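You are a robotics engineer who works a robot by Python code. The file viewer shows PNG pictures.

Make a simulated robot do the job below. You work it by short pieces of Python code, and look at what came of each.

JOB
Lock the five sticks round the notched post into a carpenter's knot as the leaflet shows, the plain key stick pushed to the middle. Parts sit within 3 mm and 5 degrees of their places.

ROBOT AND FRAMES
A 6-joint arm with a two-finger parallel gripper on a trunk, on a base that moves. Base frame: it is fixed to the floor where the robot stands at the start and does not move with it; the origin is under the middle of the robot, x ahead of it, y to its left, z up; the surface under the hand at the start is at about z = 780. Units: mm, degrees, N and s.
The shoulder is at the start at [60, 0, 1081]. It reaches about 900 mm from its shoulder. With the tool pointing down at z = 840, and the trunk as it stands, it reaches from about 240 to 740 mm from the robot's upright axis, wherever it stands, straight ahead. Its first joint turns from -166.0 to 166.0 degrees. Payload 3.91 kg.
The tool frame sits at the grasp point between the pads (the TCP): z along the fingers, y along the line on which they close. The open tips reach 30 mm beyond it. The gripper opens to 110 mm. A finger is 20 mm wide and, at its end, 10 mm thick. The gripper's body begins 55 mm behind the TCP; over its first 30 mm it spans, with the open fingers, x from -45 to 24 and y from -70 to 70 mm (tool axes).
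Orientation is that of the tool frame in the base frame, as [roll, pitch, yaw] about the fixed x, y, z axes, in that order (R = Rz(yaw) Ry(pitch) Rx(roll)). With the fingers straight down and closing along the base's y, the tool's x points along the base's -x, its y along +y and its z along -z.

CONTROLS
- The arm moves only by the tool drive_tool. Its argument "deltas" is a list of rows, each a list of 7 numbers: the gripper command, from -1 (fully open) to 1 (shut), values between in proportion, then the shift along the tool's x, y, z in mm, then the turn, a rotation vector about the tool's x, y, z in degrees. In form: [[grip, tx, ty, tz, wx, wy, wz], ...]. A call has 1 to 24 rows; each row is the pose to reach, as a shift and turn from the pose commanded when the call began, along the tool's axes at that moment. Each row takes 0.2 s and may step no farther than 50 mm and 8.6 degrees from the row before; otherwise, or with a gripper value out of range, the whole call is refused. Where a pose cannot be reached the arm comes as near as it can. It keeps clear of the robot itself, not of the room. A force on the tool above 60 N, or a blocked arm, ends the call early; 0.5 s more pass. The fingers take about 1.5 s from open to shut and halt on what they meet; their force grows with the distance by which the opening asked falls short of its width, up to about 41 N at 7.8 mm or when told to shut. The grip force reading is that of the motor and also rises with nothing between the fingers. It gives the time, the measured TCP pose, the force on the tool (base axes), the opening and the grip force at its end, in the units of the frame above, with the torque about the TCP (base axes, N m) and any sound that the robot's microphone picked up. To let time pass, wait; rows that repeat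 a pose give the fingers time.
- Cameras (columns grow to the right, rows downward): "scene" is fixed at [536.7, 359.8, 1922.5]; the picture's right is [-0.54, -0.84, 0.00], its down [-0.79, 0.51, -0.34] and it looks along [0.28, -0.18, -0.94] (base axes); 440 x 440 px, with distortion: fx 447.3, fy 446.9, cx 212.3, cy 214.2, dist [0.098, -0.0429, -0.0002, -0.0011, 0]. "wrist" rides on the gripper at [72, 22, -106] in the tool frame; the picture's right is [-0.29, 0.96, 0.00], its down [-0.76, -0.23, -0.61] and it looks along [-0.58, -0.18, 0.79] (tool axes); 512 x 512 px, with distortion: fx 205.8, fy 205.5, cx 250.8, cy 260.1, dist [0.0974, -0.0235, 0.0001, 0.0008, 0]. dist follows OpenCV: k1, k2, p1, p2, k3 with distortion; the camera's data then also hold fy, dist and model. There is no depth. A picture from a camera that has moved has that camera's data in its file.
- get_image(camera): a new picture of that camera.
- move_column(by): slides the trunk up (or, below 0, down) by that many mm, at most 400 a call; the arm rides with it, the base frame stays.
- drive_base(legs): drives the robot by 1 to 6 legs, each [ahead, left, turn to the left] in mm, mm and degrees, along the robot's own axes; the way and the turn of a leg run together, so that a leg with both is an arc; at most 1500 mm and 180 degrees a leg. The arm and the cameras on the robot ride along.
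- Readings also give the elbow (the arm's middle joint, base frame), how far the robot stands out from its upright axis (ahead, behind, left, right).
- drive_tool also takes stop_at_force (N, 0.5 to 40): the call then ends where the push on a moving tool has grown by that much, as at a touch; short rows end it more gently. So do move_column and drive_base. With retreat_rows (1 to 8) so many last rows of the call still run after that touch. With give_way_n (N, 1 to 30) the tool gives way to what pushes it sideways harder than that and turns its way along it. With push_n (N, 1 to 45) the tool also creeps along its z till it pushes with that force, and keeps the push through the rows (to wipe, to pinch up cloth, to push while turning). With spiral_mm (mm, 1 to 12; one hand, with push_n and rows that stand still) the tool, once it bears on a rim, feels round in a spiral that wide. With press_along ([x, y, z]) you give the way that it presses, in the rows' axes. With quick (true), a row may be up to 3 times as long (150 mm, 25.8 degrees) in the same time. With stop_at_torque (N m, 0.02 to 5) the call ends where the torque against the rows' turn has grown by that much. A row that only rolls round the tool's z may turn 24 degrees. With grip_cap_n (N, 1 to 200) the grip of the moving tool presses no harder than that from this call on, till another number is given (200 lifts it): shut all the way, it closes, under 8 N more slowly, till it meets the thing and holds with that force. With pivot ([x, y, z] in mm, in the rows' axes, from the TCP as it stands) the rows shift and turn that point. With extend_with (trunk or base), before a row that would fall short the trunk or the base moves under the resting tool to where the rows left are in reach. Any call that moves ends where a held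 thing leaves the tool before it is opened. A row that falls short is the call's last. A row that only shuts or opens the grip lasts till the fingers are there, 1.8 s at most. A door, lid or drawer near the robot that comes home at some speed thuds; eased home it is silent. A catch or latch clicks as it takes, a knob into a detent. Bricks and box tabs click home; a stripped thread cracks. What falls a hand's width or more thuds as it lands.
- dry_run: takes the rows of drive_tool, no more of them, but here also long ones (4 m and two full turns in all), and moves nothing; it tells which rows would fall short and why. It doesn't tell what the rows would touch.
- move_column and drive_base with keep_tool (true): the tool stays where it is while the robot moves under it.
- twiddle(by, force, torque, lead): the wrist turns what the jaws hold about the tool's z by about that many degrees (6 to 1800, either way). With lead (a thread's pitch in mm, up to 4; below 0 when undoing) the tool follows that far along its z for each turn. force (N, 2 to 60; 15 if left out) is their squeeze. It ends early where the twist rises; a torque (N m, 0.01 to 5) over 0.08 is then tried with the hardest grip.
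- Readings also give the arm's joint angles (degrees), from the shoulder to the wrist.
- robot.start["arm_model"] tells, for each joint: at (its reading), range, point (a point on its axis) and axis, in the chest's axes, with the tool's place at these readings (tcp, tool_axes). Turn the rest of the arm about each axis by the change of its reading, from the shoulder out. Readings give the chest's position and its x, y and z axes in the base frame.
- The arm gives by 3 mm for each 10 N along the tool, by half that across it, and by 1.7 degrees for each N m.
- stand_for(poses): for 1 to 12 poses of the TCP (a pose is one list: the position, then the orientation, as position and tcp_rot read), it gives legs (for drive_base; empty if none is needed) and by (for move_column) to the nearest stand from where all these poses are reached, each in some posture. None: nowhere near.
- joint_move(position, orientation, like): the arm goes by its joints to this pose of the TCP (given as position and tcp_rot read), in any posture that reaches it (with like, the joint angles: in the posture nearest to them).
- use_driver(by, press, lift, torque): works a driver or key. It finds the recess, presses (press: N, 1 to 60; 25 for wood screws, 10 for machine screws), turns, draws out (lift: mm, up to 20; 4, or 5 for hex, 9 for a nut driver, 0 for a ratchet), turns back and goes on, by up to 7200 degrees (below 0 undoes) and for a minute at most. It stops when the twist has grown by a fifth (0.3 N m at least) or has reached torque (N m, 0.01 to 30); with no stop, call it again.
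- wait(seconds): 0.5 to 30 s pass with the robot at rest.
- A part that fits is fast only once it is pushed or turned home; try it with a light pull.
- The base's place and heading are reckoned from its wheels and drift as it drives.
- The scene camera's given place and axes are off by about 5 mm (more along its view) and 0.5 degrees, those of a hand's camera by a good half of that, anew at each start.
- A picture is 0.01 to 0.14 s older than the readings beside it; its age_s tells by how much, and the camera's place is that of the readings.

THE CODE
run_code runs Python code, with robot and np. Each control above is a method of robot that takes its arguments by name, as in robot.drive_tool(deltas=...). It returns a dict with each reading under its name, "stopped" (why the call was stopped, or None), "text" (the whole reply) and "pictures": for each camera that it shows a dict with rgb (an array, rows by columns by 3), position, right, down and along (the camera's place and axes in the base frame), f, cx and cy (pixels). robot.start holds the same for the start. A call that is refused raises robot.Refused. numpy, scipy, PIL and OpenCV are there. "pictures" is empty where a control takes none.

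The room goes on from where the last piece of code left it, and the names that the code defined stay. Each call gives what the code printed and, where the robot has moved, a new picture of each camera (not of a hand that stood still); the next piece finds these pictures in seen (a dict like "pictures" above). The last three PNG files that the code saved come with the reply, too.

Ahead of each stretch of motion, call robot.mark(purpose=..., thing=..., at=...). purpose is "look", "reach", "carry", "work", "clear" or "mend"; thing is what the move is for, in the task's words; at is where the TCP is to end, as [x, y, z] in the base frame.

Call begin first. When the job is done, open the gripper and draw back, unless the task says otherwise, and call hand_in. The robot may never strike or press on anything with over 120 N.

Request:
begin()

```text
The code runs in /workdir/runs/start0.
t: 0.0
position: [393.1, -43.6, 1232.5]
tcp_rot: [179.9, 0.0, -179.9]
contact_force: [0.0, 1.2, -0.2]
ft_torque: [0.02, 0.03, 0.0]
opening: 109.9
grip_force: 0.1
joint angles: [7.6, 4.3, 0.0, 82.0, 0.0, 93.7, -7.6]
elbow: [58.7, -1.1, 1449.9]
trunk travel left (down, up): [-521.0, 69.0]
robot x, y, heading: [-0.2, -0.3, -0.0]
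stands out: [437.0, 296.0, 296.0, 296.0]
chest position: [-1.3, 0.5, 1080.7]
chest axes: [[1.0, 0.0, -0.0002], [0.0, 1.0, -0.0004], [0.0002, 0.0004, 1.0]]
at 0 s; pictures: scene, wrist
```

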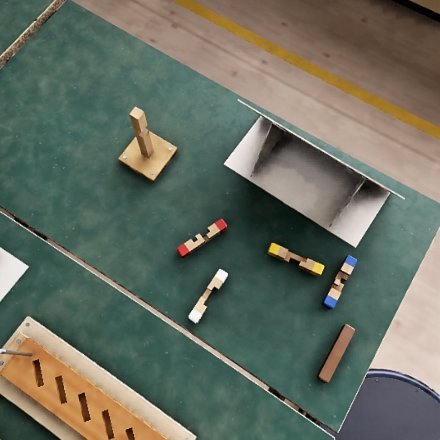

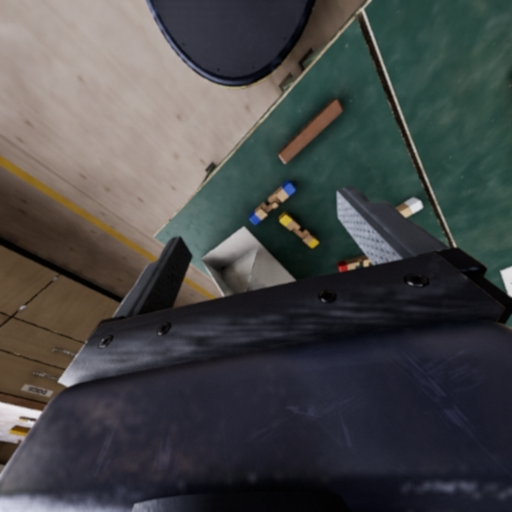

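```python
import numpy as np, cv2
from PIL import Image
print(robot.start.keys())
for k,v in robot.start.items():
    if k not in ('pictures','text'): print(k, v)
P=robot.start['pictures']
for k,v in P.items():
    print(k,{a:b for a,b in v.items() if a!='rgb'})
def up(img,box=None,s=3,name='a.png'):
    if box is not None:
        x0,y0,x1,y1=box; img=img[y0:y1,x0:x1]
    im=cv2.resize(img,None,fx=s,fy=s,interpolation=cv2.INTER_CUBIC)
    Image.fromarray(im).save(name)
up(P['scene']['rgb'],None,3,'scene.png')
up(P['wrist']['rgb'],None,2,'wrist.png')
```

```text
dict_keys(['stopped', 'text', 't', 'position', 'tcp_rot', 'contact_force', 'ft_torque', 'opening', 'grip_force', 'joint angles', 'elbow', 'trunk travel left (down, up)', 'robot x, y, heading', 'stands out', 'chest position', 'chest axes', 'pictures', 'arm_model'])
stopped None
t 0.0
position [393.1, -43.6, 1232.5]
tcp_rot [179.9, 0.0, -179.9]
contact_force [0.0, 1.2, -0.2]
ft_torque [0.02, 0.03, 0.0]
opening 109.9
grip_force 0.1
joint angles [7.6, 4.3, 0.0, 82.0, 0.0, 93.7, -7.6]
elbow [58.7, -1.1, 1449.9]
trunk travel left (down, up) [-521.0, 69.0]
robot x, y, heading [-0.2, -0.3, -0.0]
stands out [437.0, 296.0, 296.0, 296.0]
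chest position [-1.3, 0.5, 1080.7]
chest axes [[1.0, 0.0, -0.0002], [0.0, 1.0, -0.0004], [0.0002, 0.0004, 1.0]]
arm_model {'at': [7.6, 4.32, 0.0, 82.01, 0.0, 93.67, -7.61], 'range': [[-164.0, 164.0], [-84.0, 118.0], [0.0, 0.0], [2.0, 152.0], [-164.0, 164.0], [-115.0, 115.0], [-172.0, 172.0]], 'point': [[59.8, -0.3, -165.5], [59.7, -0.4, 0.2], [67.9, -1.5, 109.1], [57.2, -0.2, 365.4], [165.5, -14.7, 342.4], [391.5, -44.8, 357.0], [391.5, -44.8, 287.0]], 'axis': [[0.0002, 0.0004, -1.0], [0.1323, 0.9912, 0.0004], [0.0, 0.0, 0.0], [0.1323, 0.9912, 0.0004], [0.9892, -0.1321, 0.0642], [0.1323, 0.9912, 0.0004], [0.0002, 0.0003, -1.0]], 'slides': [False, False, False, False, False, False, False], 'tcp': [391.5, -44.8, 152.0], 'tool_axes': [[-1.0, 0.0, -0.0002], [0.0, 1.0, 0.0003], [0.0002, 0.0003, -1.0]]}
scene {'position': array([ 536.7,  359.8, 1922.5]), 'right': array([-0.5407, -0.8412,  0.    ]), 'down': array([-0.792 ,  0.5091, -0.337 ]), 'along': array([ 0.2835, -0.1822, -0.9415]), 'f': 447.3, 'cx': 212.3, 'cy': 214.2, 'fy': 446.9, 'dist': array([ 0.098 , -0.0429, -0.0002, -0.0011,  0.    ]), 'model': 'radial', 'age_s': 0.076}
wrist {'position': array([ 320.2,  -22.6, 1340.1]), 'right': array([ 2.894e-01,  9.572e-01, -9.000e-04]), 'down': array([ 0.7604, -0.2293,  0.6076]), 'along': array([ 0.5813, -0.1765, -0.7943]), 'f': 205.8, 'cx': 250.8, 'cy': 260.1, 'fy': 205.5, 'dist': array([ 0.0974, -0.0235,  0.0001,  0.0008,  0.    ]), 'model': 'radial', 'age_s': 0.044}
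at 0 s; pictures: scene.png, wrist.png
```

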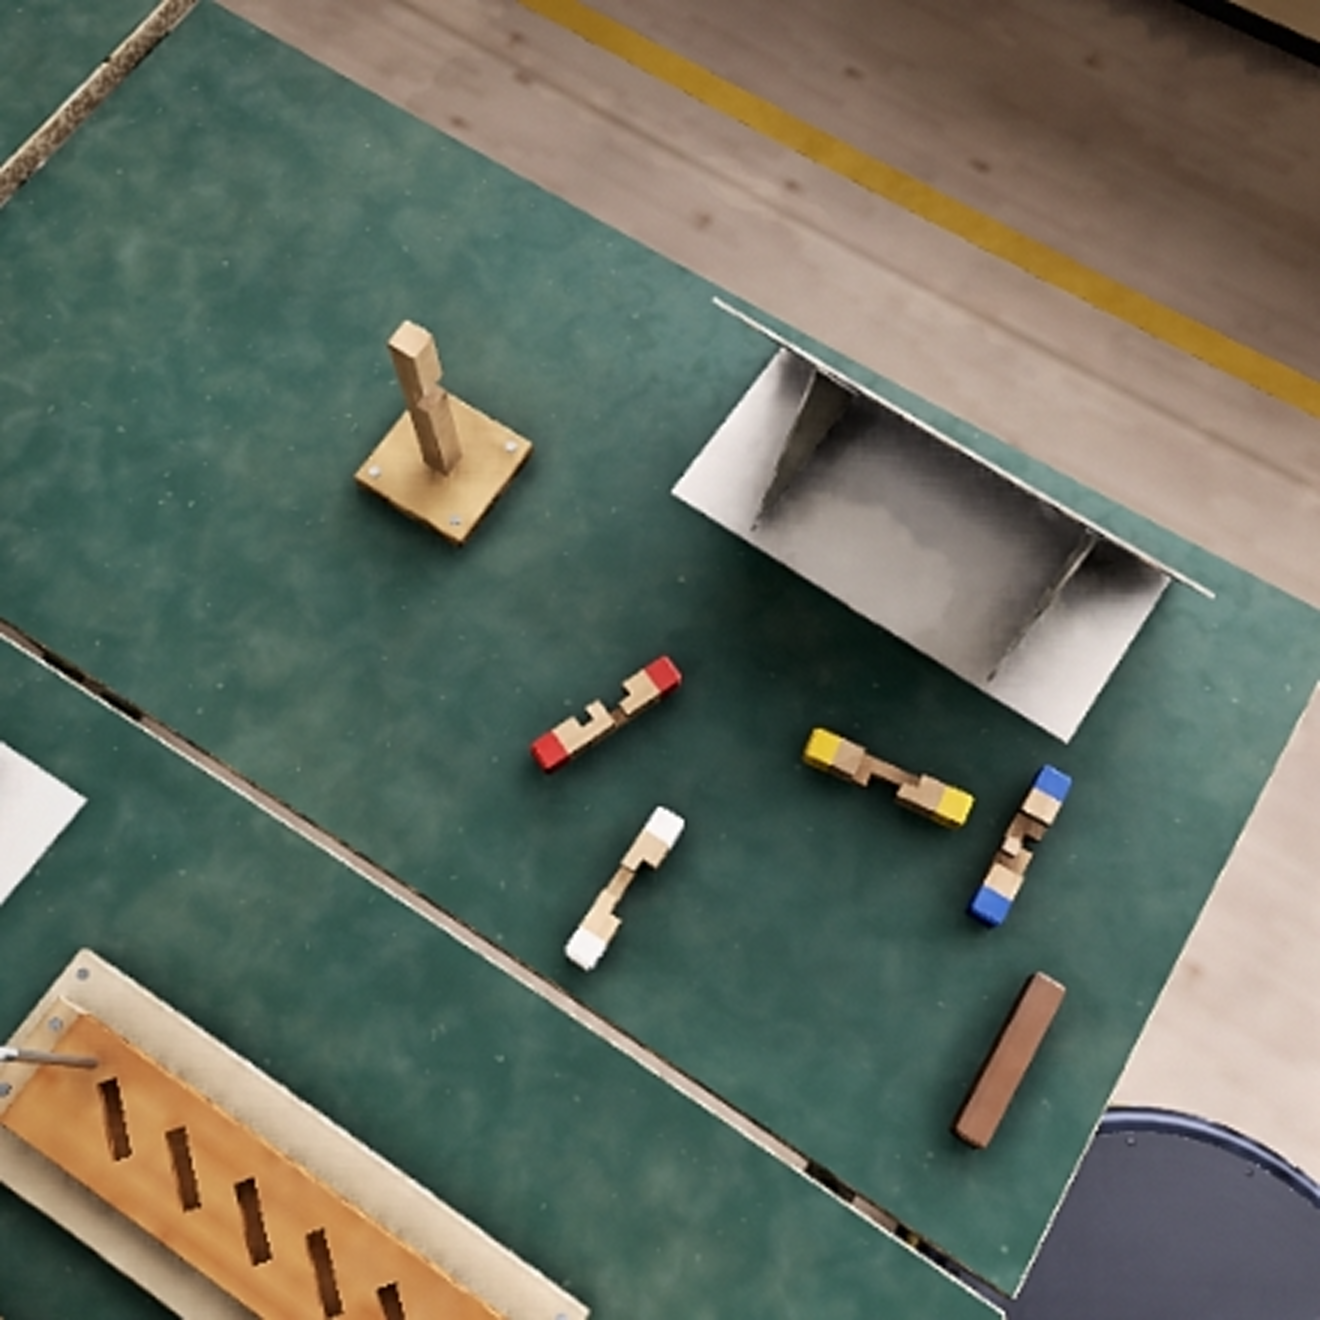

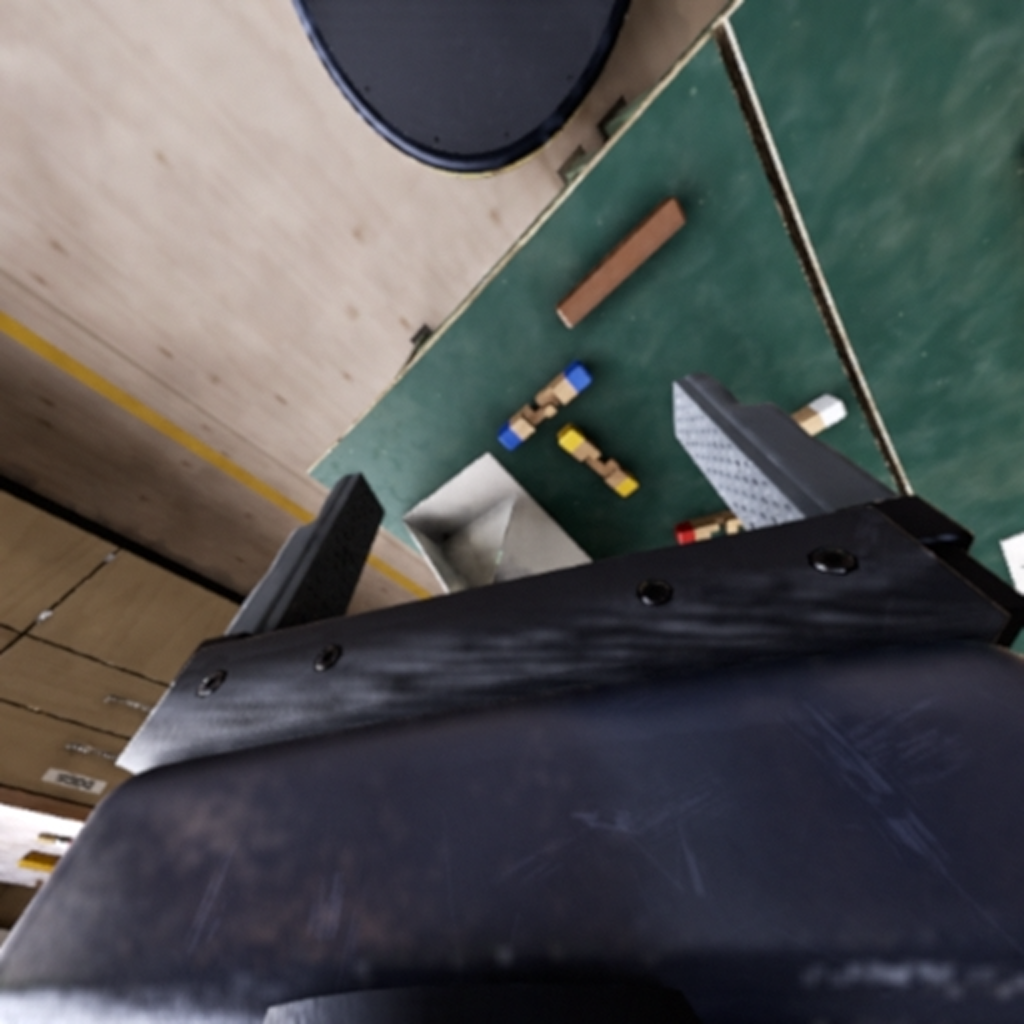

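```python
from scipy.spatial.transform import Rotation as Rot
def Kof(c): return np.array([[c['f'],0,c['cx']],[0,c.get('fy',c['f']),c['cy']],[0,0,1.]])
def Rcam(c): return np.array([c['right'],c['down'],c['along']],float)
def ray(c,uv):
    uv=np.array(uv,float).reshape(-1,1,2)
    n=cv2.undistortPointsIter(uv,Kof(c),np.array(c['dist'],float),None,None,(3,100,1e-9)).reshape(-1,2)
    d=np.c_[n,np.ones(len(n))]@Rcam(c)
    return d/np.linalg.norm(d,axis=1)[:,None]
def hit(c,uv,z):
    d=ray(c,uv);p=np.array(c['position'],float)
    return p+d*((z-p[2])/d[:,2])[:,None]
def proj(c,X):
    X=np.array(X,float).reshape(-1,3)
    q=(X-np.array(c['position']))@Rcam(c).T
    x=q[:,0]/q[:,2];y=q[:,1]/q[:,2]
    k1,k2,p1,p2,k3=c['dist'];r2=x*x+y*y
    f=1+k1*r2+k2*r2**2+k3*r2**3
    xd=x*f+2*p1*x*y+p2*(r2+2*x*x);yd=y*f+p1*(r2+2*y*y)+2*p2*x*y
    out=np.c_[xd*c['f']+c['cx'],yd*c['fy']+c['cy']]
    out[(q[:,2]<=0)|(r2>3.6)]=-1000
    return out
def ortho(c,x0,x1,y0,y1,z,s=1.,name=None,grid=50):
    # picture: up = +x, left = +y
    xs=np.arange(x1,x0,-1/s);ys=np.arange(y1,y0,-1/s)
    Y,X=np.meshgrid(ys,xs)
    uv=proj(c,np.c_[X.ravel(),Y.ravel(),np.full(X.size,z)]).astype(np.float32)
    im=cv2.remap(c['rgb'],uv[:,0].reshape(X.shape),uv[:,1].reshape(X.shape),cv2.INTER_CUBIC)
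    im=np.ascontiguousarray(im)
    if grid:
        for x in np.arange(np.ceil(x0/grid)*grid,x1,grid):
            r=int(round((x1-x)*s));cv2.line(im,(0,r),(12,r),(255,255,0),1);cv2.putText(im,str(int(x)),(14,r+4),0,0.4,(255,255,0))
            for y in np.arange(np.ceil(y0/grid)*grid,y1,grid):
                cc=int(round((y1-y)*s));cv2.circle(im,(cc,r),1,(255,255,0),-1)
        for y in np.arange(np.ceil(y0/grid)*grid,y1,grid):
            cc=int(round((y1-y)*s));cv2.line(im,(cc,0),(cc,12),(255,255,0),1);cv2.putText(im,str(int(y)),(cc-12,24),0,0.4,(255,255,0))
    if name: Image.fromarray(im).save(name)
    return im
S0=P['scene'];W0=P['wrist']
ortho(S0,200,1500,-600,800,780,0.9,'o.png',100)
for n,uv in dict(postbase=[(357/3,478/3),(461/3,541/3),(531/3,445/3)],stand=[(672/3,491/3),(1066/3,743/3),(1169/3,578/3),(783/3,349/3)],tbl=[(1016/3,1297/3),(1319/3,680/3),(1319/3,612/3),(205/3,0)]).items():
    print(n,hit(S0,uv,780).round(0))
```

```text
postbase [[1161.  271.  780.]
 [1053.  222.  780.]
 [1103.  115.  780.]]
stand [[ 990.   29.  780.]
 [ 600. -126.  780.]
 [ 672. -302.  780.]
 [1060. -146.  780.]]
tbl [[ 285.  182.  780.]
 [ 528. -346.  780.]
 [ 576. -390.  780.]
 [1734.  132.  780.]]
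at 0 s; pictures: o.png
```

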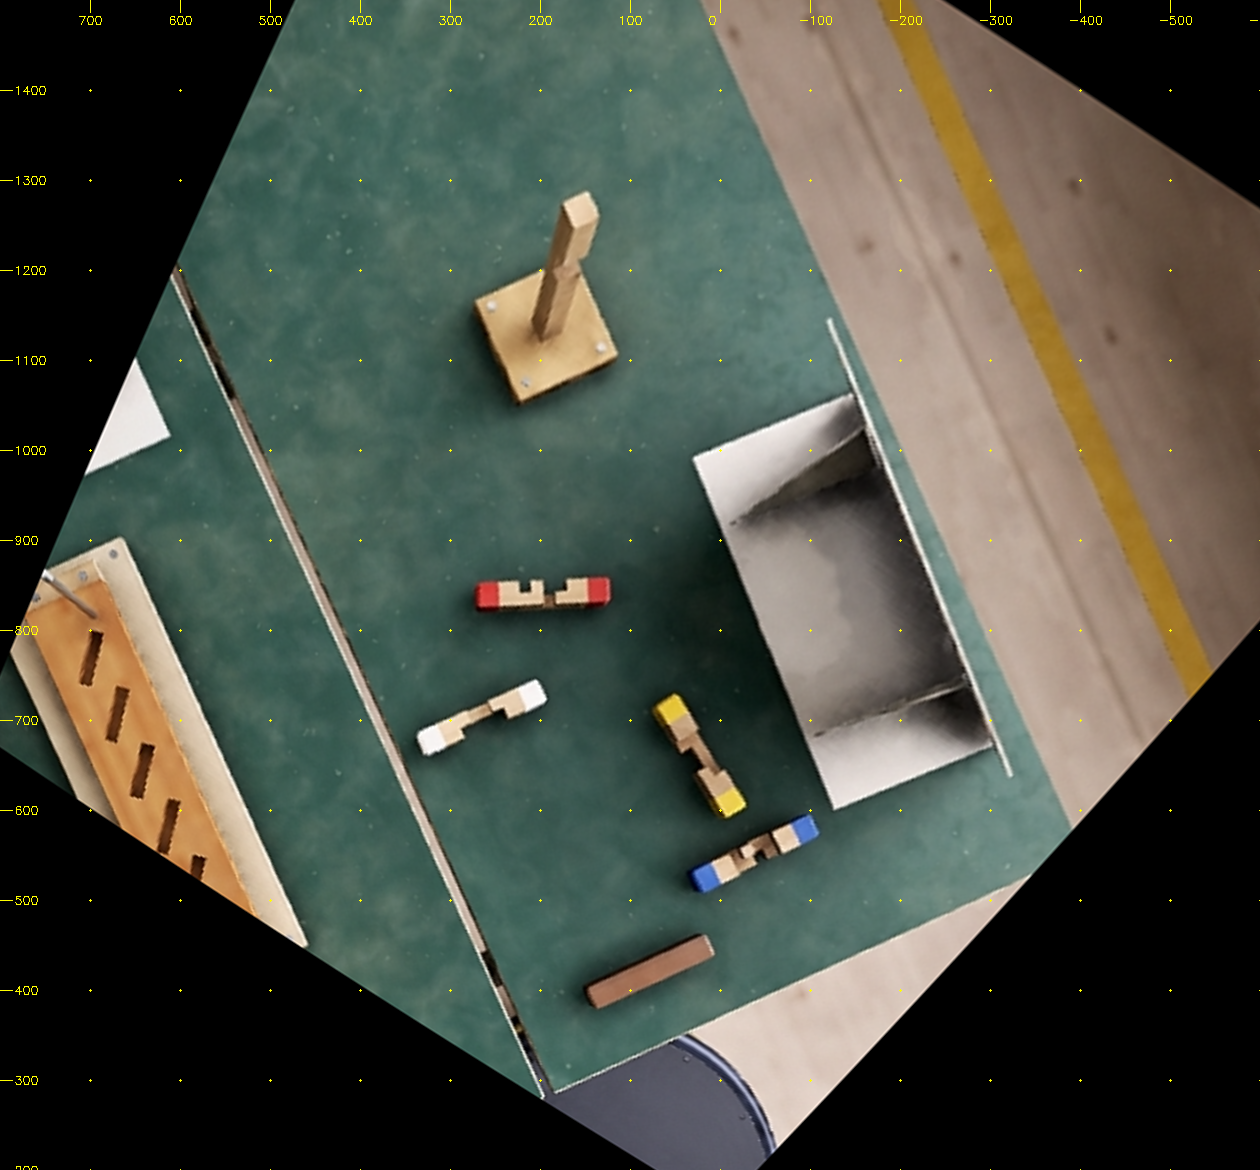

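```python
def grab(cam,n=6):
    acc=None
    for i in range(n):
        r=robot.get_image(camera=cam)
        c=r['pictures'][cam]
        acc=c['rgb'].astype(float) if acc is None else acc+c['rgb']
    c=dict(c);c['rgb']=np.clip(acc/n+0.5,0,255).astype(np.uint8)
    c['reading']={k:v for k,v in r.items() if k!='pictures'}
    return c
import time
t=time.time()
S0=grab('scene',10);W0=grab('wrist',10)
print(time.time()-t, S0['reading'])
ortho(S0,360,900,-130,360,804,2.4,'o.png',50)
up(S0['rgb'],(105,95,195,190),12,'post.png')
ortho(W0,360,900,-130,360,804,2.4,'o2.png',50)
```

```text
7.906824588775635 {'stopped': None, 'text': 'taken', 'taken': ''}
at 0 s; pictures: o.png, post.png, o2.png
```

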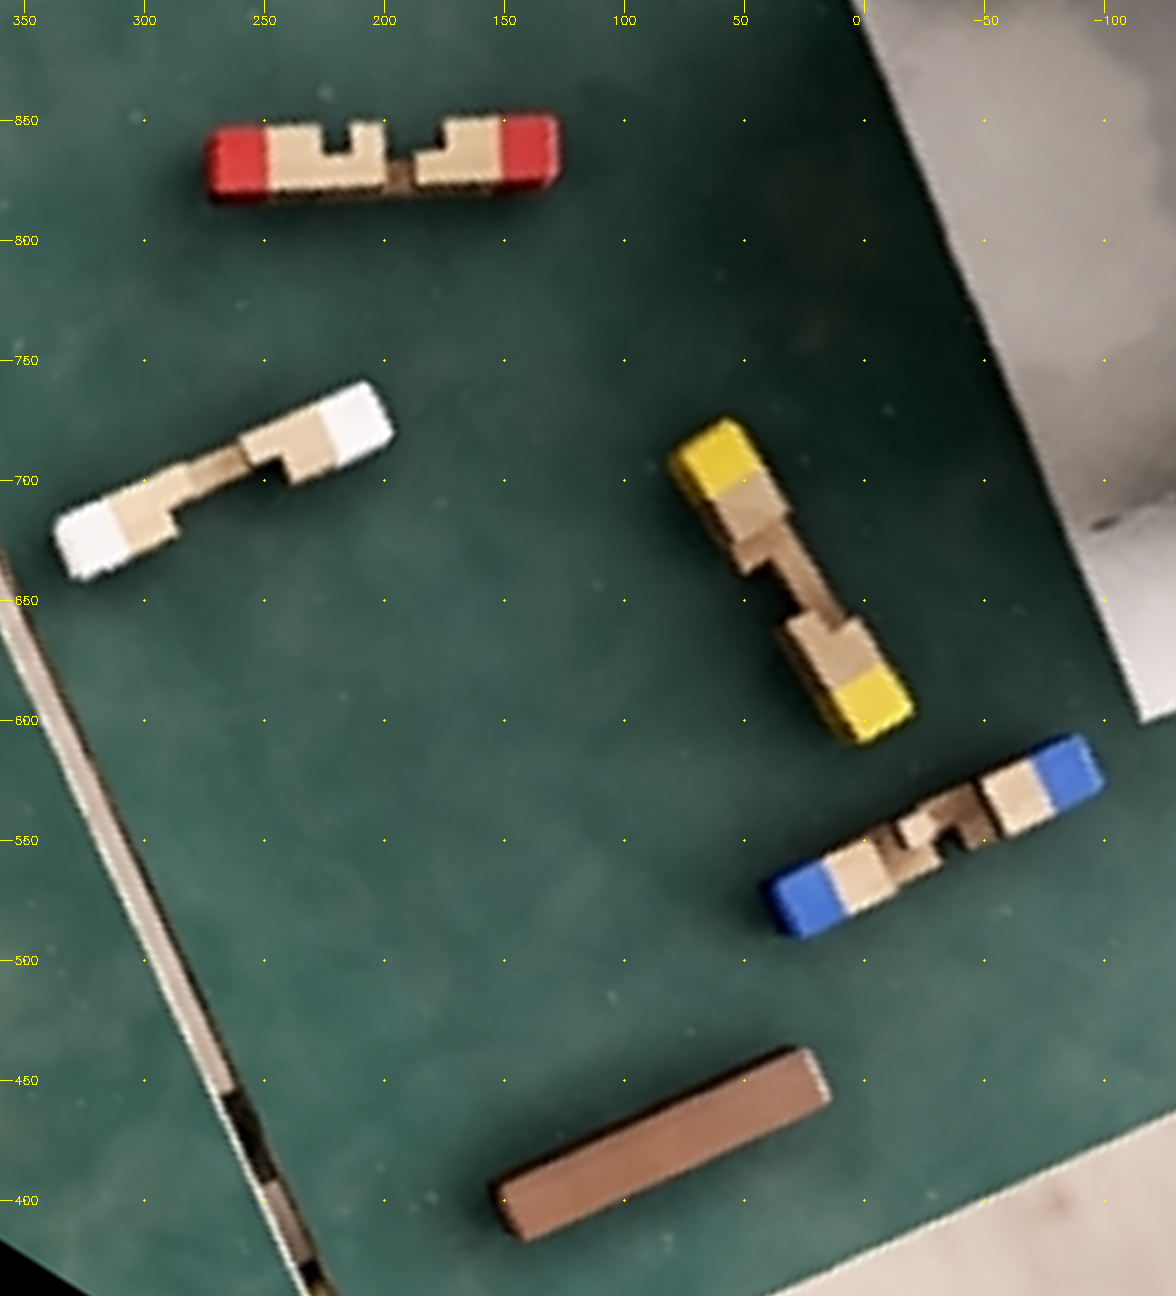

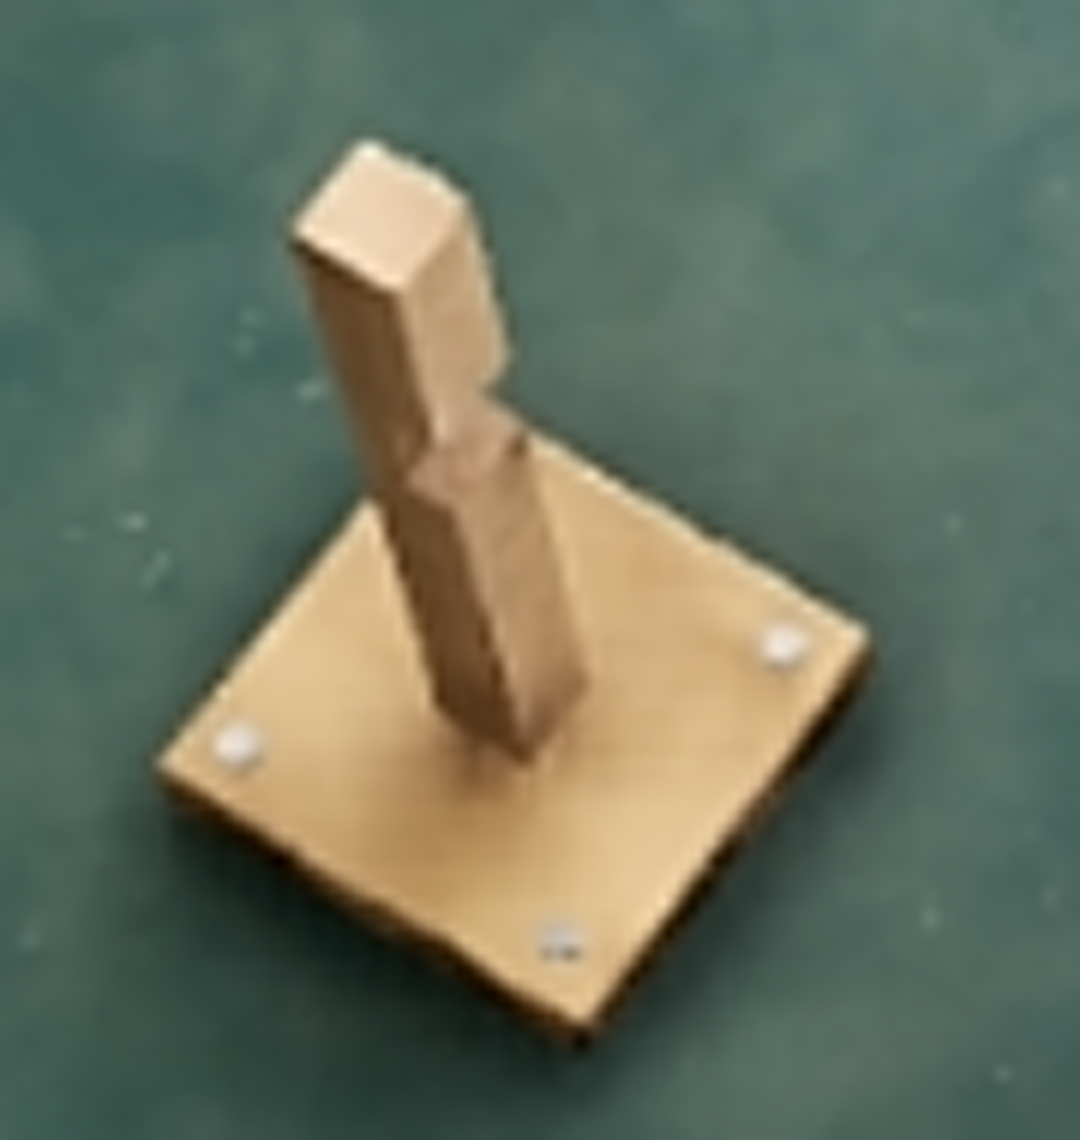

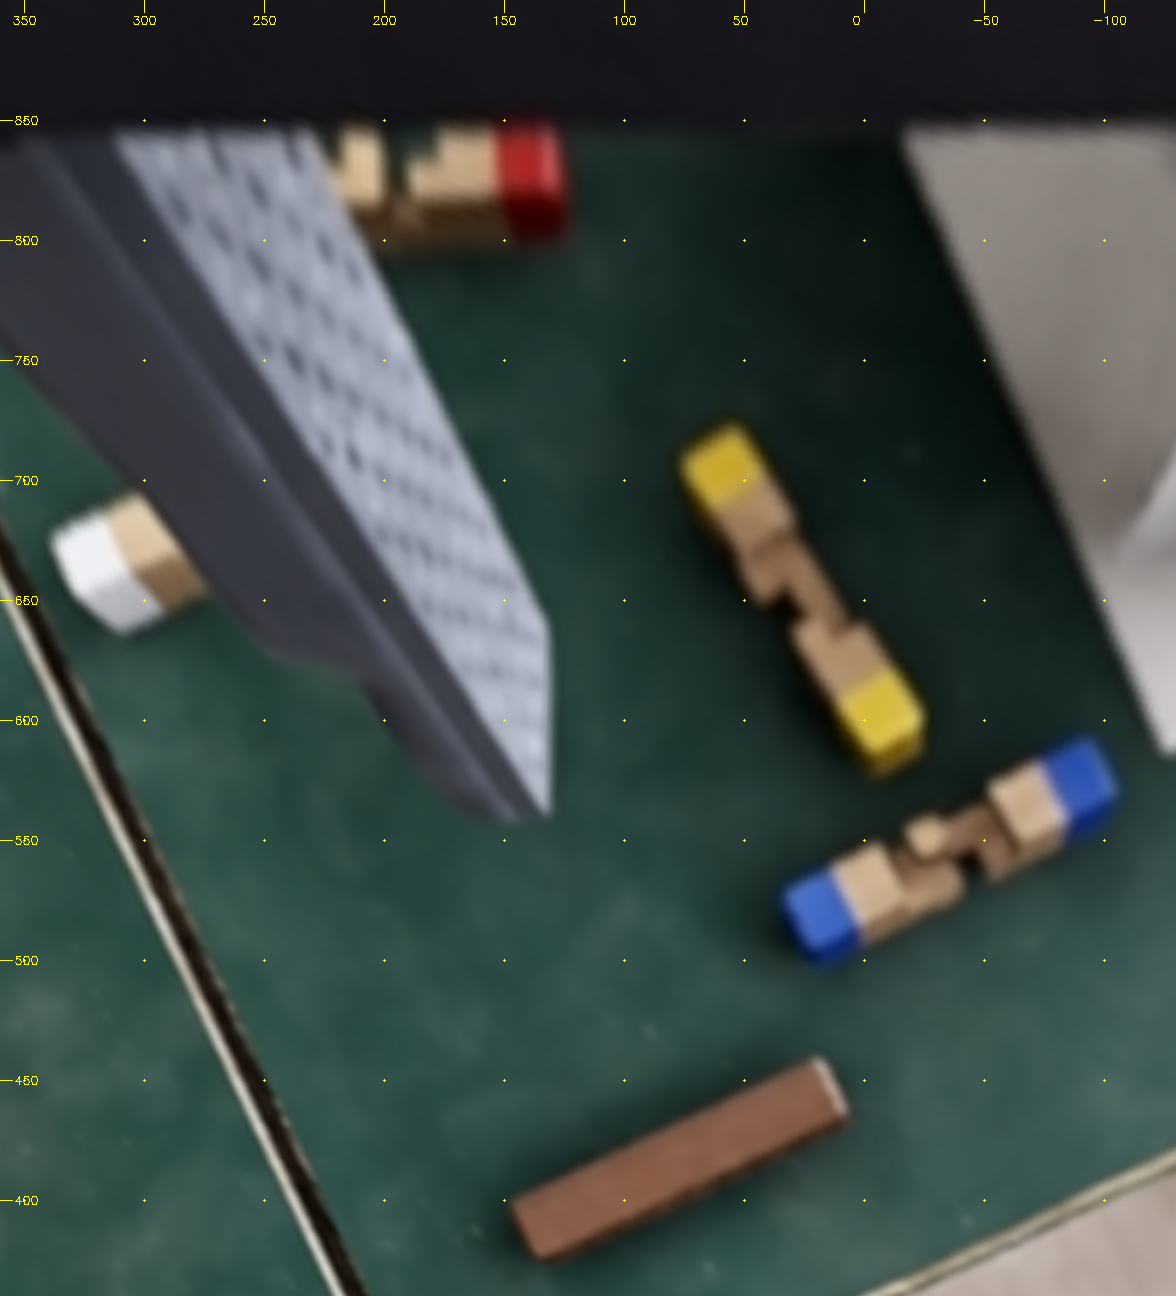

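```python
for n,p in dict(red=[836,200,812],white=[700,266,812],yellow=[657,30,812],blue=[550,-30,812],key=[422,82,812],post=[1125,197,930]).items():
    try:
        r=robot.stand_for(poses=[p+[180,0,180]])
        print(n,{k:v for k,v in r.items() if k not in('pictures',)})
    except Exception as e: print(n,e)
ortho(W0,-500,1500,-1600,600,0,0.55,'o.png',200)
ortho(S0,300,2600,-1400,600,0,0.55,'o2.png',200)
```

```text
red {'stopped': None, 'text': 'legs: None\nby: None', 'legs': None, 'by': None}
white {'stopped': None, 'text': 'legs: [[75.0, -75.0, 0.0]]\nby: 0.0', 'legs': [[75.0, -75.0, 0.0]], 'by': 0.0}
yellow {'stopped': None, 'text': 'legs: [[75.0, -75.0, 0.0]]\nby: 0.0', 'legs': [[75.0, -75.0, 0.0]], 'by': 0.0}
blue {'stopped': None, 'text': 'legs: []\nby: 0.0', 'legs': [], 'by': 0.0}
key {'stopped': None, 'text': 'legs: []\nby: 0.0', 'legs': [], 'by': 0.0}
post {'stopped': None, 'text': 'legs: [[1050.0, -375.0, 0.0], [0.0, 0.0, 15.0]]\nby: 0.0', 'legs': [[1050.0, -375.0, 0.0], [0.0, 0.0, 15.0]], 'by': 0.0}
at 0 s; pictures: scene, wrist, o.png, o2.png
```

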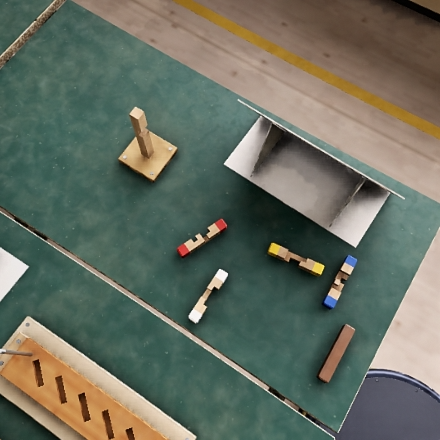

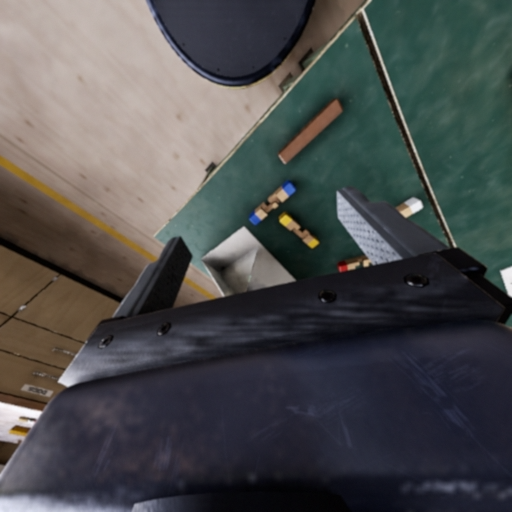

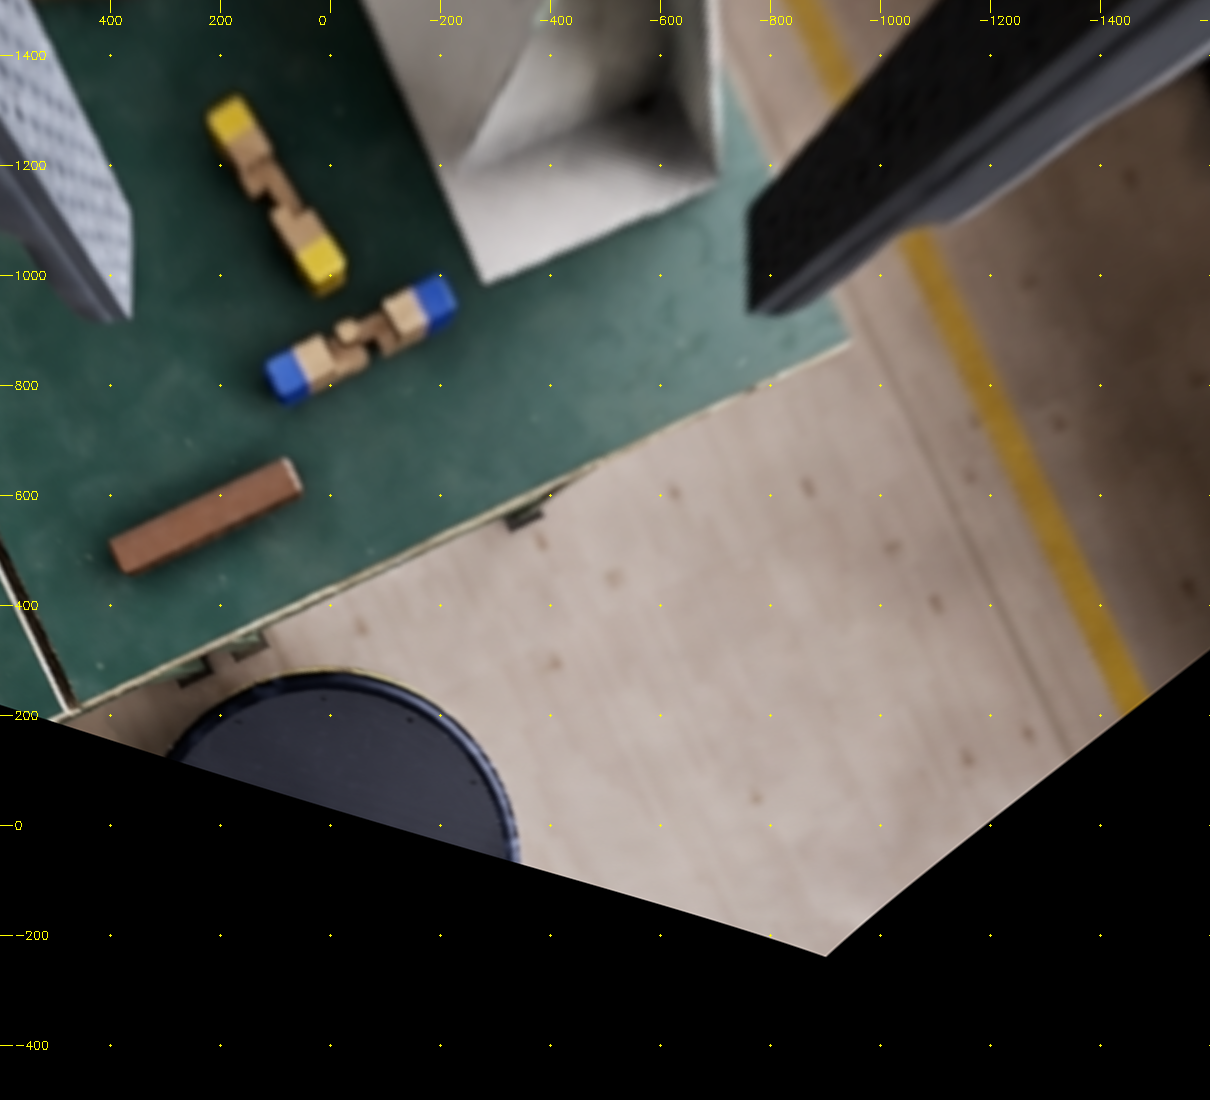

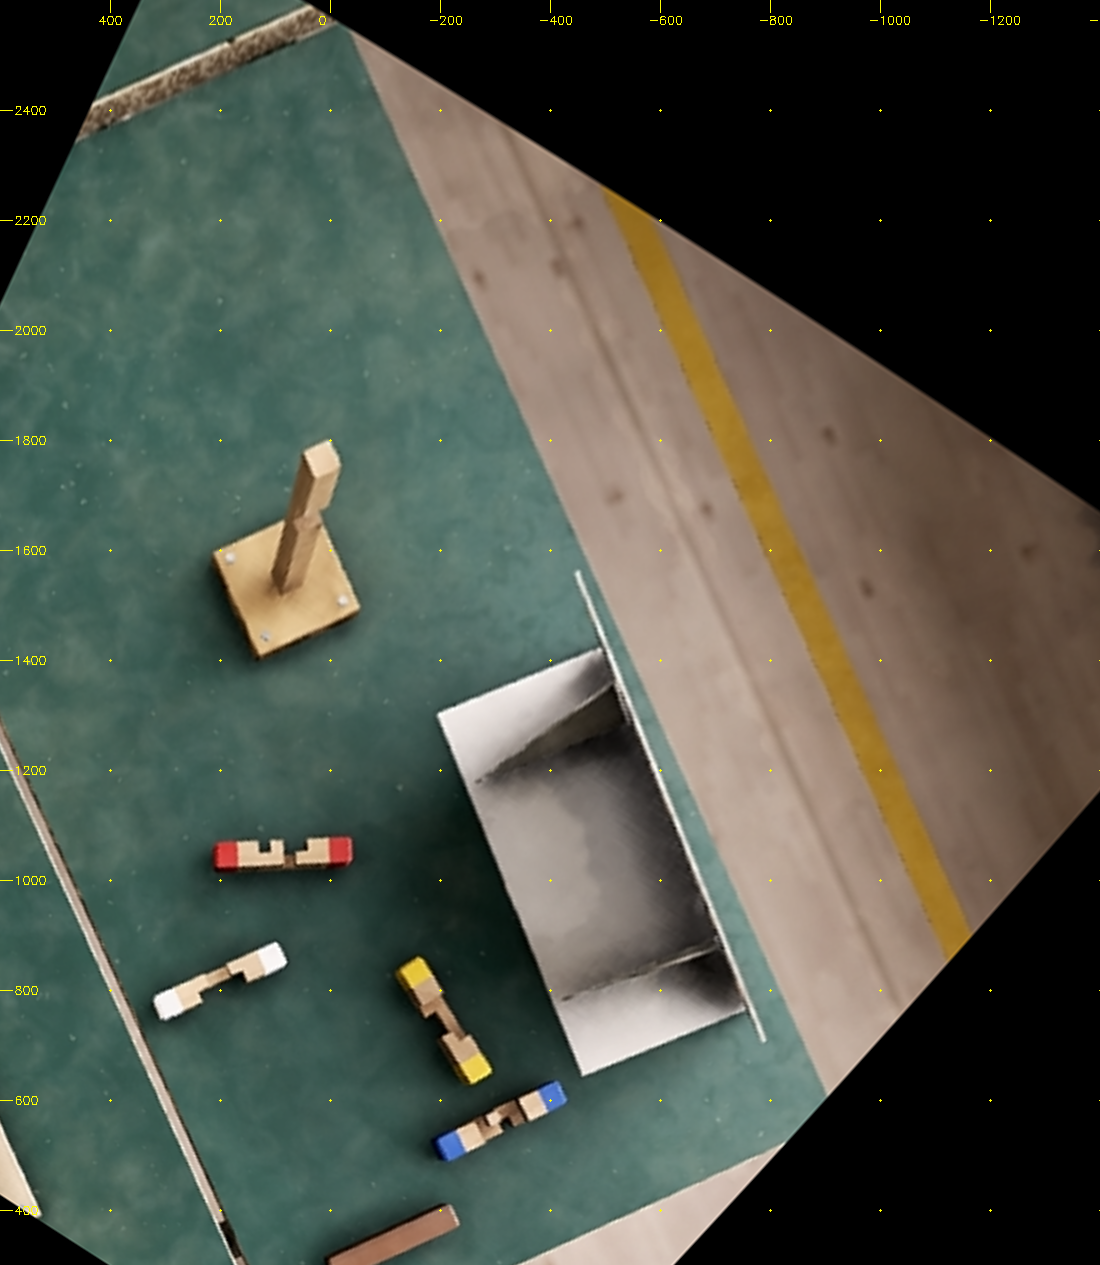

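```python
TH=np.radians(24.3);O=np.array([553.,-400,0])
RT=np.array([[np.cos(TH),-np.sin(TH),0],[np.sin(TH),np.cos(TH),0],[0,0,1]])
def b2t(p): return (np.array(p,float)-O)@RT
def t2b(p): return np.array(p,float)@RT.T+O
def legs_end(legs,x=0,y=0,h=0):
    for a,l,t in legs:
        n=50
        for i in range(n):
            hh=np.radians(h+t/n/2);x+=(a*np.cos(hh)-l*np.sin(hh))/n;y+=(a*np.sin(hh)+l*np.cos(hh))/n;h+=t/n
    return x,y,h
for n,p in dict(red=[836,200,812],white=[700,266,812],yellow=[657,30,812],blue=[550,-30,812],key=[422,82,812],post=[1125,197,930],robot=[0,0,0]).items(): print(n,b2t(p).round())
for q in [(700,400,950),(700,450,950),(700,500,950),(700,550,950),(650,550,950),(650,580,950),(620,600,950),(620,630,950),(620,660,950),(480,330,900),(510,330,900),(540,330,900),(570,330,900)]:
    r=robot.stand_for(poses=[list(t2b(q))+[180,0,180]])
    if r['legs'] is not None:
        x,y,h=legs_end(r['legs']);print(q,r['legs'],r['by'],b2t([x,y,0]).round(),round(h-24.3))
    else: print(q,None)
```

```text
red [505. 430. 812.]
white [408. 547. 812.]
yellow [272. 349. 812.]
blue [150. 338. 812.]
key [ 79. 493. 812.]
post [767. 309. 930.]
robot [-339.  592.    0.]
(700, 400, 950) [[1200.0, -300.0, 0.0], [0.0, 0.0, 30.0]] 0.0 [ 631. -175.    0.] 6
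(700, 450, 950) [[1200.0, -300.0, 0.0], [0.0, 0.0, 60.0]] 0.0 [ 631. -175.    0.] 36
(700, 500, 950) None
(700, 550, 950) None
(650, 550, 950) None
(650, 580, 950) None
(620, 600, 950) [[600.0, 975.0, 0.0], [0.0, 0.0, -60.0]] 0.0 [ 609. 1234.    0.] -84
(620, 630, 950) [[450.0, 900.0, 0.0], [0.0, 0.0, -60.0]] 0.0 [ 441. 1227.    0.] -84
(620, 660, 950) [[450.0, 900.0, 0.0], [0.0, 0.0, -60.0]] 0.0 [ 441. 1227.    0.] -84
(480, 330, 900) [[975.0, -450.0, 0.0], [0.0, 0.0, 15.0]] 0.0 [ 364. -219.    0.] -9
(510, 330, 900) [[1050.0, -375.0, 0.0], [0.0, 0.0, 15.0]] 0.0 [ 463. -182.    0.] -9
(540, 330, 900) [[1050.0, -375.0, 0.0], [0.0, 0.0, 15.0]] 0.0 [ 463. -182.    0.] -9
(570, 330, 900) [[1050.0, -375.0, 0.0], [0.0, 0.0, 15.0]] 0.0 [ 463. -182.    0.] -9
at 0 s; pictures: scene, wrist
```

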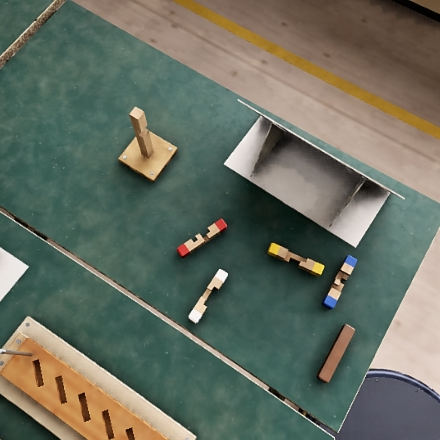

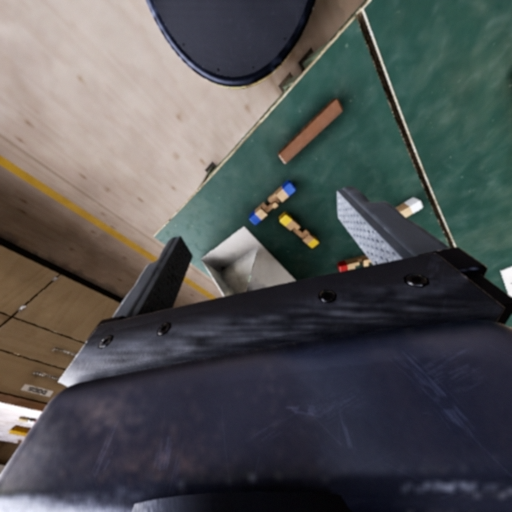

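```python
last=robot.start
def brief(r):
    global last
    last=r
    print({k:r[k] for k in ('t','stopped','position','tcp_rot','contact_force','ft_torque','opening','grip_force','joint angles','robot x, y, heading') if k in r})
    ex=[k for k in r if k not in ('t','stopped','position','tcp_rot','contact_force','ft_torque','opening','grip_force','joint angles','robot x, y, heading','text','pictures','elbow','trunk travel left (down, up)','stands out','chest position','chest axes')]
    for k in ex: print('  ',k,r[k])
def base_t(r=None):
    r=r or last
    x,y,h=r['robot x, y, heading'];p=b2t([x,y,0]);return p[0],p[1],h-24.3
def arc_leg(a,b):
    d=np.array(b[:2],float)-np.array(a[:2],float);t=b[2]-a[2]
    hm=np.radians(a[2]+t/2);k=1/np.sinc(t/360)
    return [float(k*(d[0]*np.cos(hm)+d[1]*np.sin(hm))),float(k*(-d[0]*np.sin(hm)+d[1]*np.cos(hm))),float(t)]
A=base_t();B=(-430,0,0);C=(380,-560,90)
robot.mark(purpose='look',thing='leaflet',at=list(t2b([424,-167,1232])))
r=robot.drive_base(legs=[arc_leg(A,B)]);brief(r);print(base_t())
if np.hypot(base_t()[0]-B[0],base_t()[1]-B[1])<40:
    r=robot.drive_base(legs=[arc_leg(base_t(),C)]);brief(r);print(base_t())
```

```text
{'t': 3.5, 'stopped': None, 'position': [539.2, -459.9, 1233.1], 'tcp_rot': [-180.0, 0.1, -156.1], 'contact_force': [-0.2, 1.1, 0.4], 'ft_torque': [0.0, -0.03, 0.0], 'opening': 109.9, 'grip_force': 0.0, 'joint angles': [7.6, 4.3, 0.0, 82.0, 0.0, 93.7, -7.6], 'robot x, y, heading': [159.9, -580.2, 24.1]}
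(np.float64(-432.4275154660342), np.float64(-2.468576082039003), -0.1999999999999993)
{'t': 9.2, 'stopped': None, 'position': [1011.1, -369.3, 1232.4], 'tcp_rot': [-180.0, 0.0, -65.9], 'contact_force': [0.4, 0.3, -0.4], 'ft_torque': [0.0, -0.03, 0.0], 'opening': 109.9, 'grip_force': 0.2, 'joint angles': [7.6, 4.3, 0.0, 82.0, 0.0, 93.7, -7.6], 'robot x, y, heading': [1130.3, -743.1, 114.0]}
   cut short leg 1
(np.float64(384.9625351642297), np.float64(-550.2697034363506), 89.7)
at 9 s; pictures: scene, wrist
```

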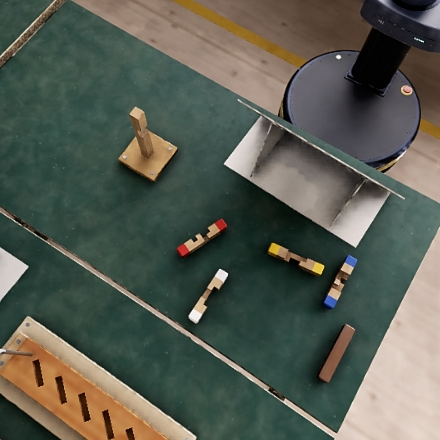

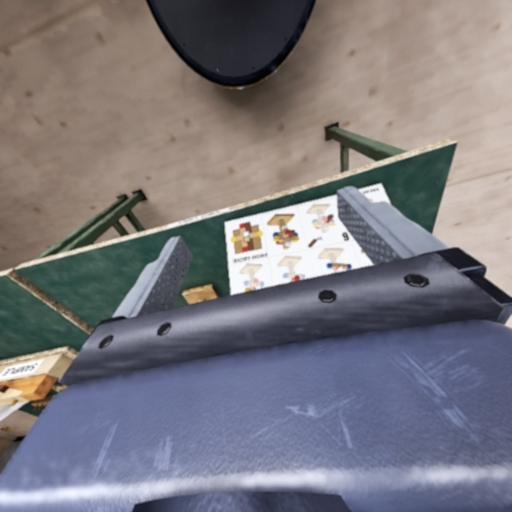

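```python
print(r['text'])
from scipy.spatial.transform import Slerp
from scipy.optimize import least_squares
AM=robot.start['arm_model']
def T(R=None,p=None):
    M=np.eye(4)
    if R is not None:M[:3,:3]=R
    if p is not None:M[:3,3]=p
    return M
inv=np.linalg.inv
TBT=T(RT,O)   # bench -> base
def pose_b(r): return T(Rot.from_euler('xyz',r['tcp_rot'],degrees=True).as_matrix(),r['position'])
def pose_t(r=None): return inv(TBT)@pose_b(r or last)
def chest_t(r=None):
    r=r or last
    return inv(TBT)@T(np.array(r['chest axes']).T,r['chest position'])
JI=[0,1,3,4,5,6]
def fk(q,links=False):
    M=np.eye(4);pts=[]
    for i in JI:
        a=np.array(AM['axis'][i]);a=a/np.linalg.norm(a);p=np.array(AM['point'][i])
        pts.append((M@np.r_[p,1])[:3])
        R=Rot.from_rotvec(a*np.radians(q[i]-AM['at'][i])).as_matrix()
        M=M@T(R,p-R@p)
    M=M@T(Rot.from_matrix(np.array(AM['tool_axes']).T).as_matrix(),AM['tcp'])
    return (M,np.array(pts)) if links else M
def ik(Mt,q0=None,chest=None):
    chest=chest_t() if chest is None else chest
    Mc=inv(chest)@Mt
    q=np.array(last['joint angles'] if q0 is None else q0,float)
    def f(x):
        qq=q.copy();qq[JI]=x;M=fk(qq)
        return np.r_[M[:3,3]-Mc[:3,3],200*Rot.from_matrix(M[:3,:3]@Mc[:3,:3].T).as_rotvec()]
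    s=least_squares(f,q[JI]);q[JI]=s.x
    return q,np.linalg.norm(s.fun)
np.set_printoptions(precision=2,suppress=True,linewidth=160)
print(chest_t());print(chest_t()@fk(last['joint angles']));print(pose_t())
S1=grab('scene',4);W1=grab('wrist',4)
up(S1['rgb'],(240,0,440,220),5,'a.png')
```

```text
t: 9.2
position: [1011.1, -369.3, 1232.4]
tcp_rot: [-180.0, 0.0, -65.9]
contact_force: [0.4, 0.3, -0.4]
ft_torque: [0.0, -0.03, 0.0]
opening: 109.9
grip_force: 0.2
joint angles: [7.6, 4.3, 0.0, 82.0, 0.0, 93.7, -7.6]
elbow: [1106.2, -691.7, 1443.8]
trunk travel left (down, up): [-521.0, 69.0]
robot x, y, heading: [1130.3, -743.1, 114.0]
stands out: [437.0, 296.0, 296.0, 296.0]
chest position: [1129.5, -745.4, 1081.4]
chest axes: [[-0.4088, 0.9126, -0.0002], [-0.9126, -0.4088, -0.0005], [-0.0006, 0.0, 1.0]]
cut short: leg 1
[[   0.     -1.     -0.    383.29]
 [   1.      0.      0.   -552.04]
 [  -0.     -0.      1.   1081.4 ]
 [   0.      0.      0.      1.  ]]
[[  -0.     -1.      0.    429.15]
 [  -1.      0.     -0.   -160.76]
 [  -0.     -0.     -1.   1233.52]
 [   0.      0.      0.      1.  ]]
[[  -0.     -1.      0.    430.15]
 [  -1.      0.     -0.   -160.53]
 [   0.     -0.     -1.   1232.4 ]
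 [   0.      0.      0.      1.  ]]
at 9 s; pictures: a.png
```

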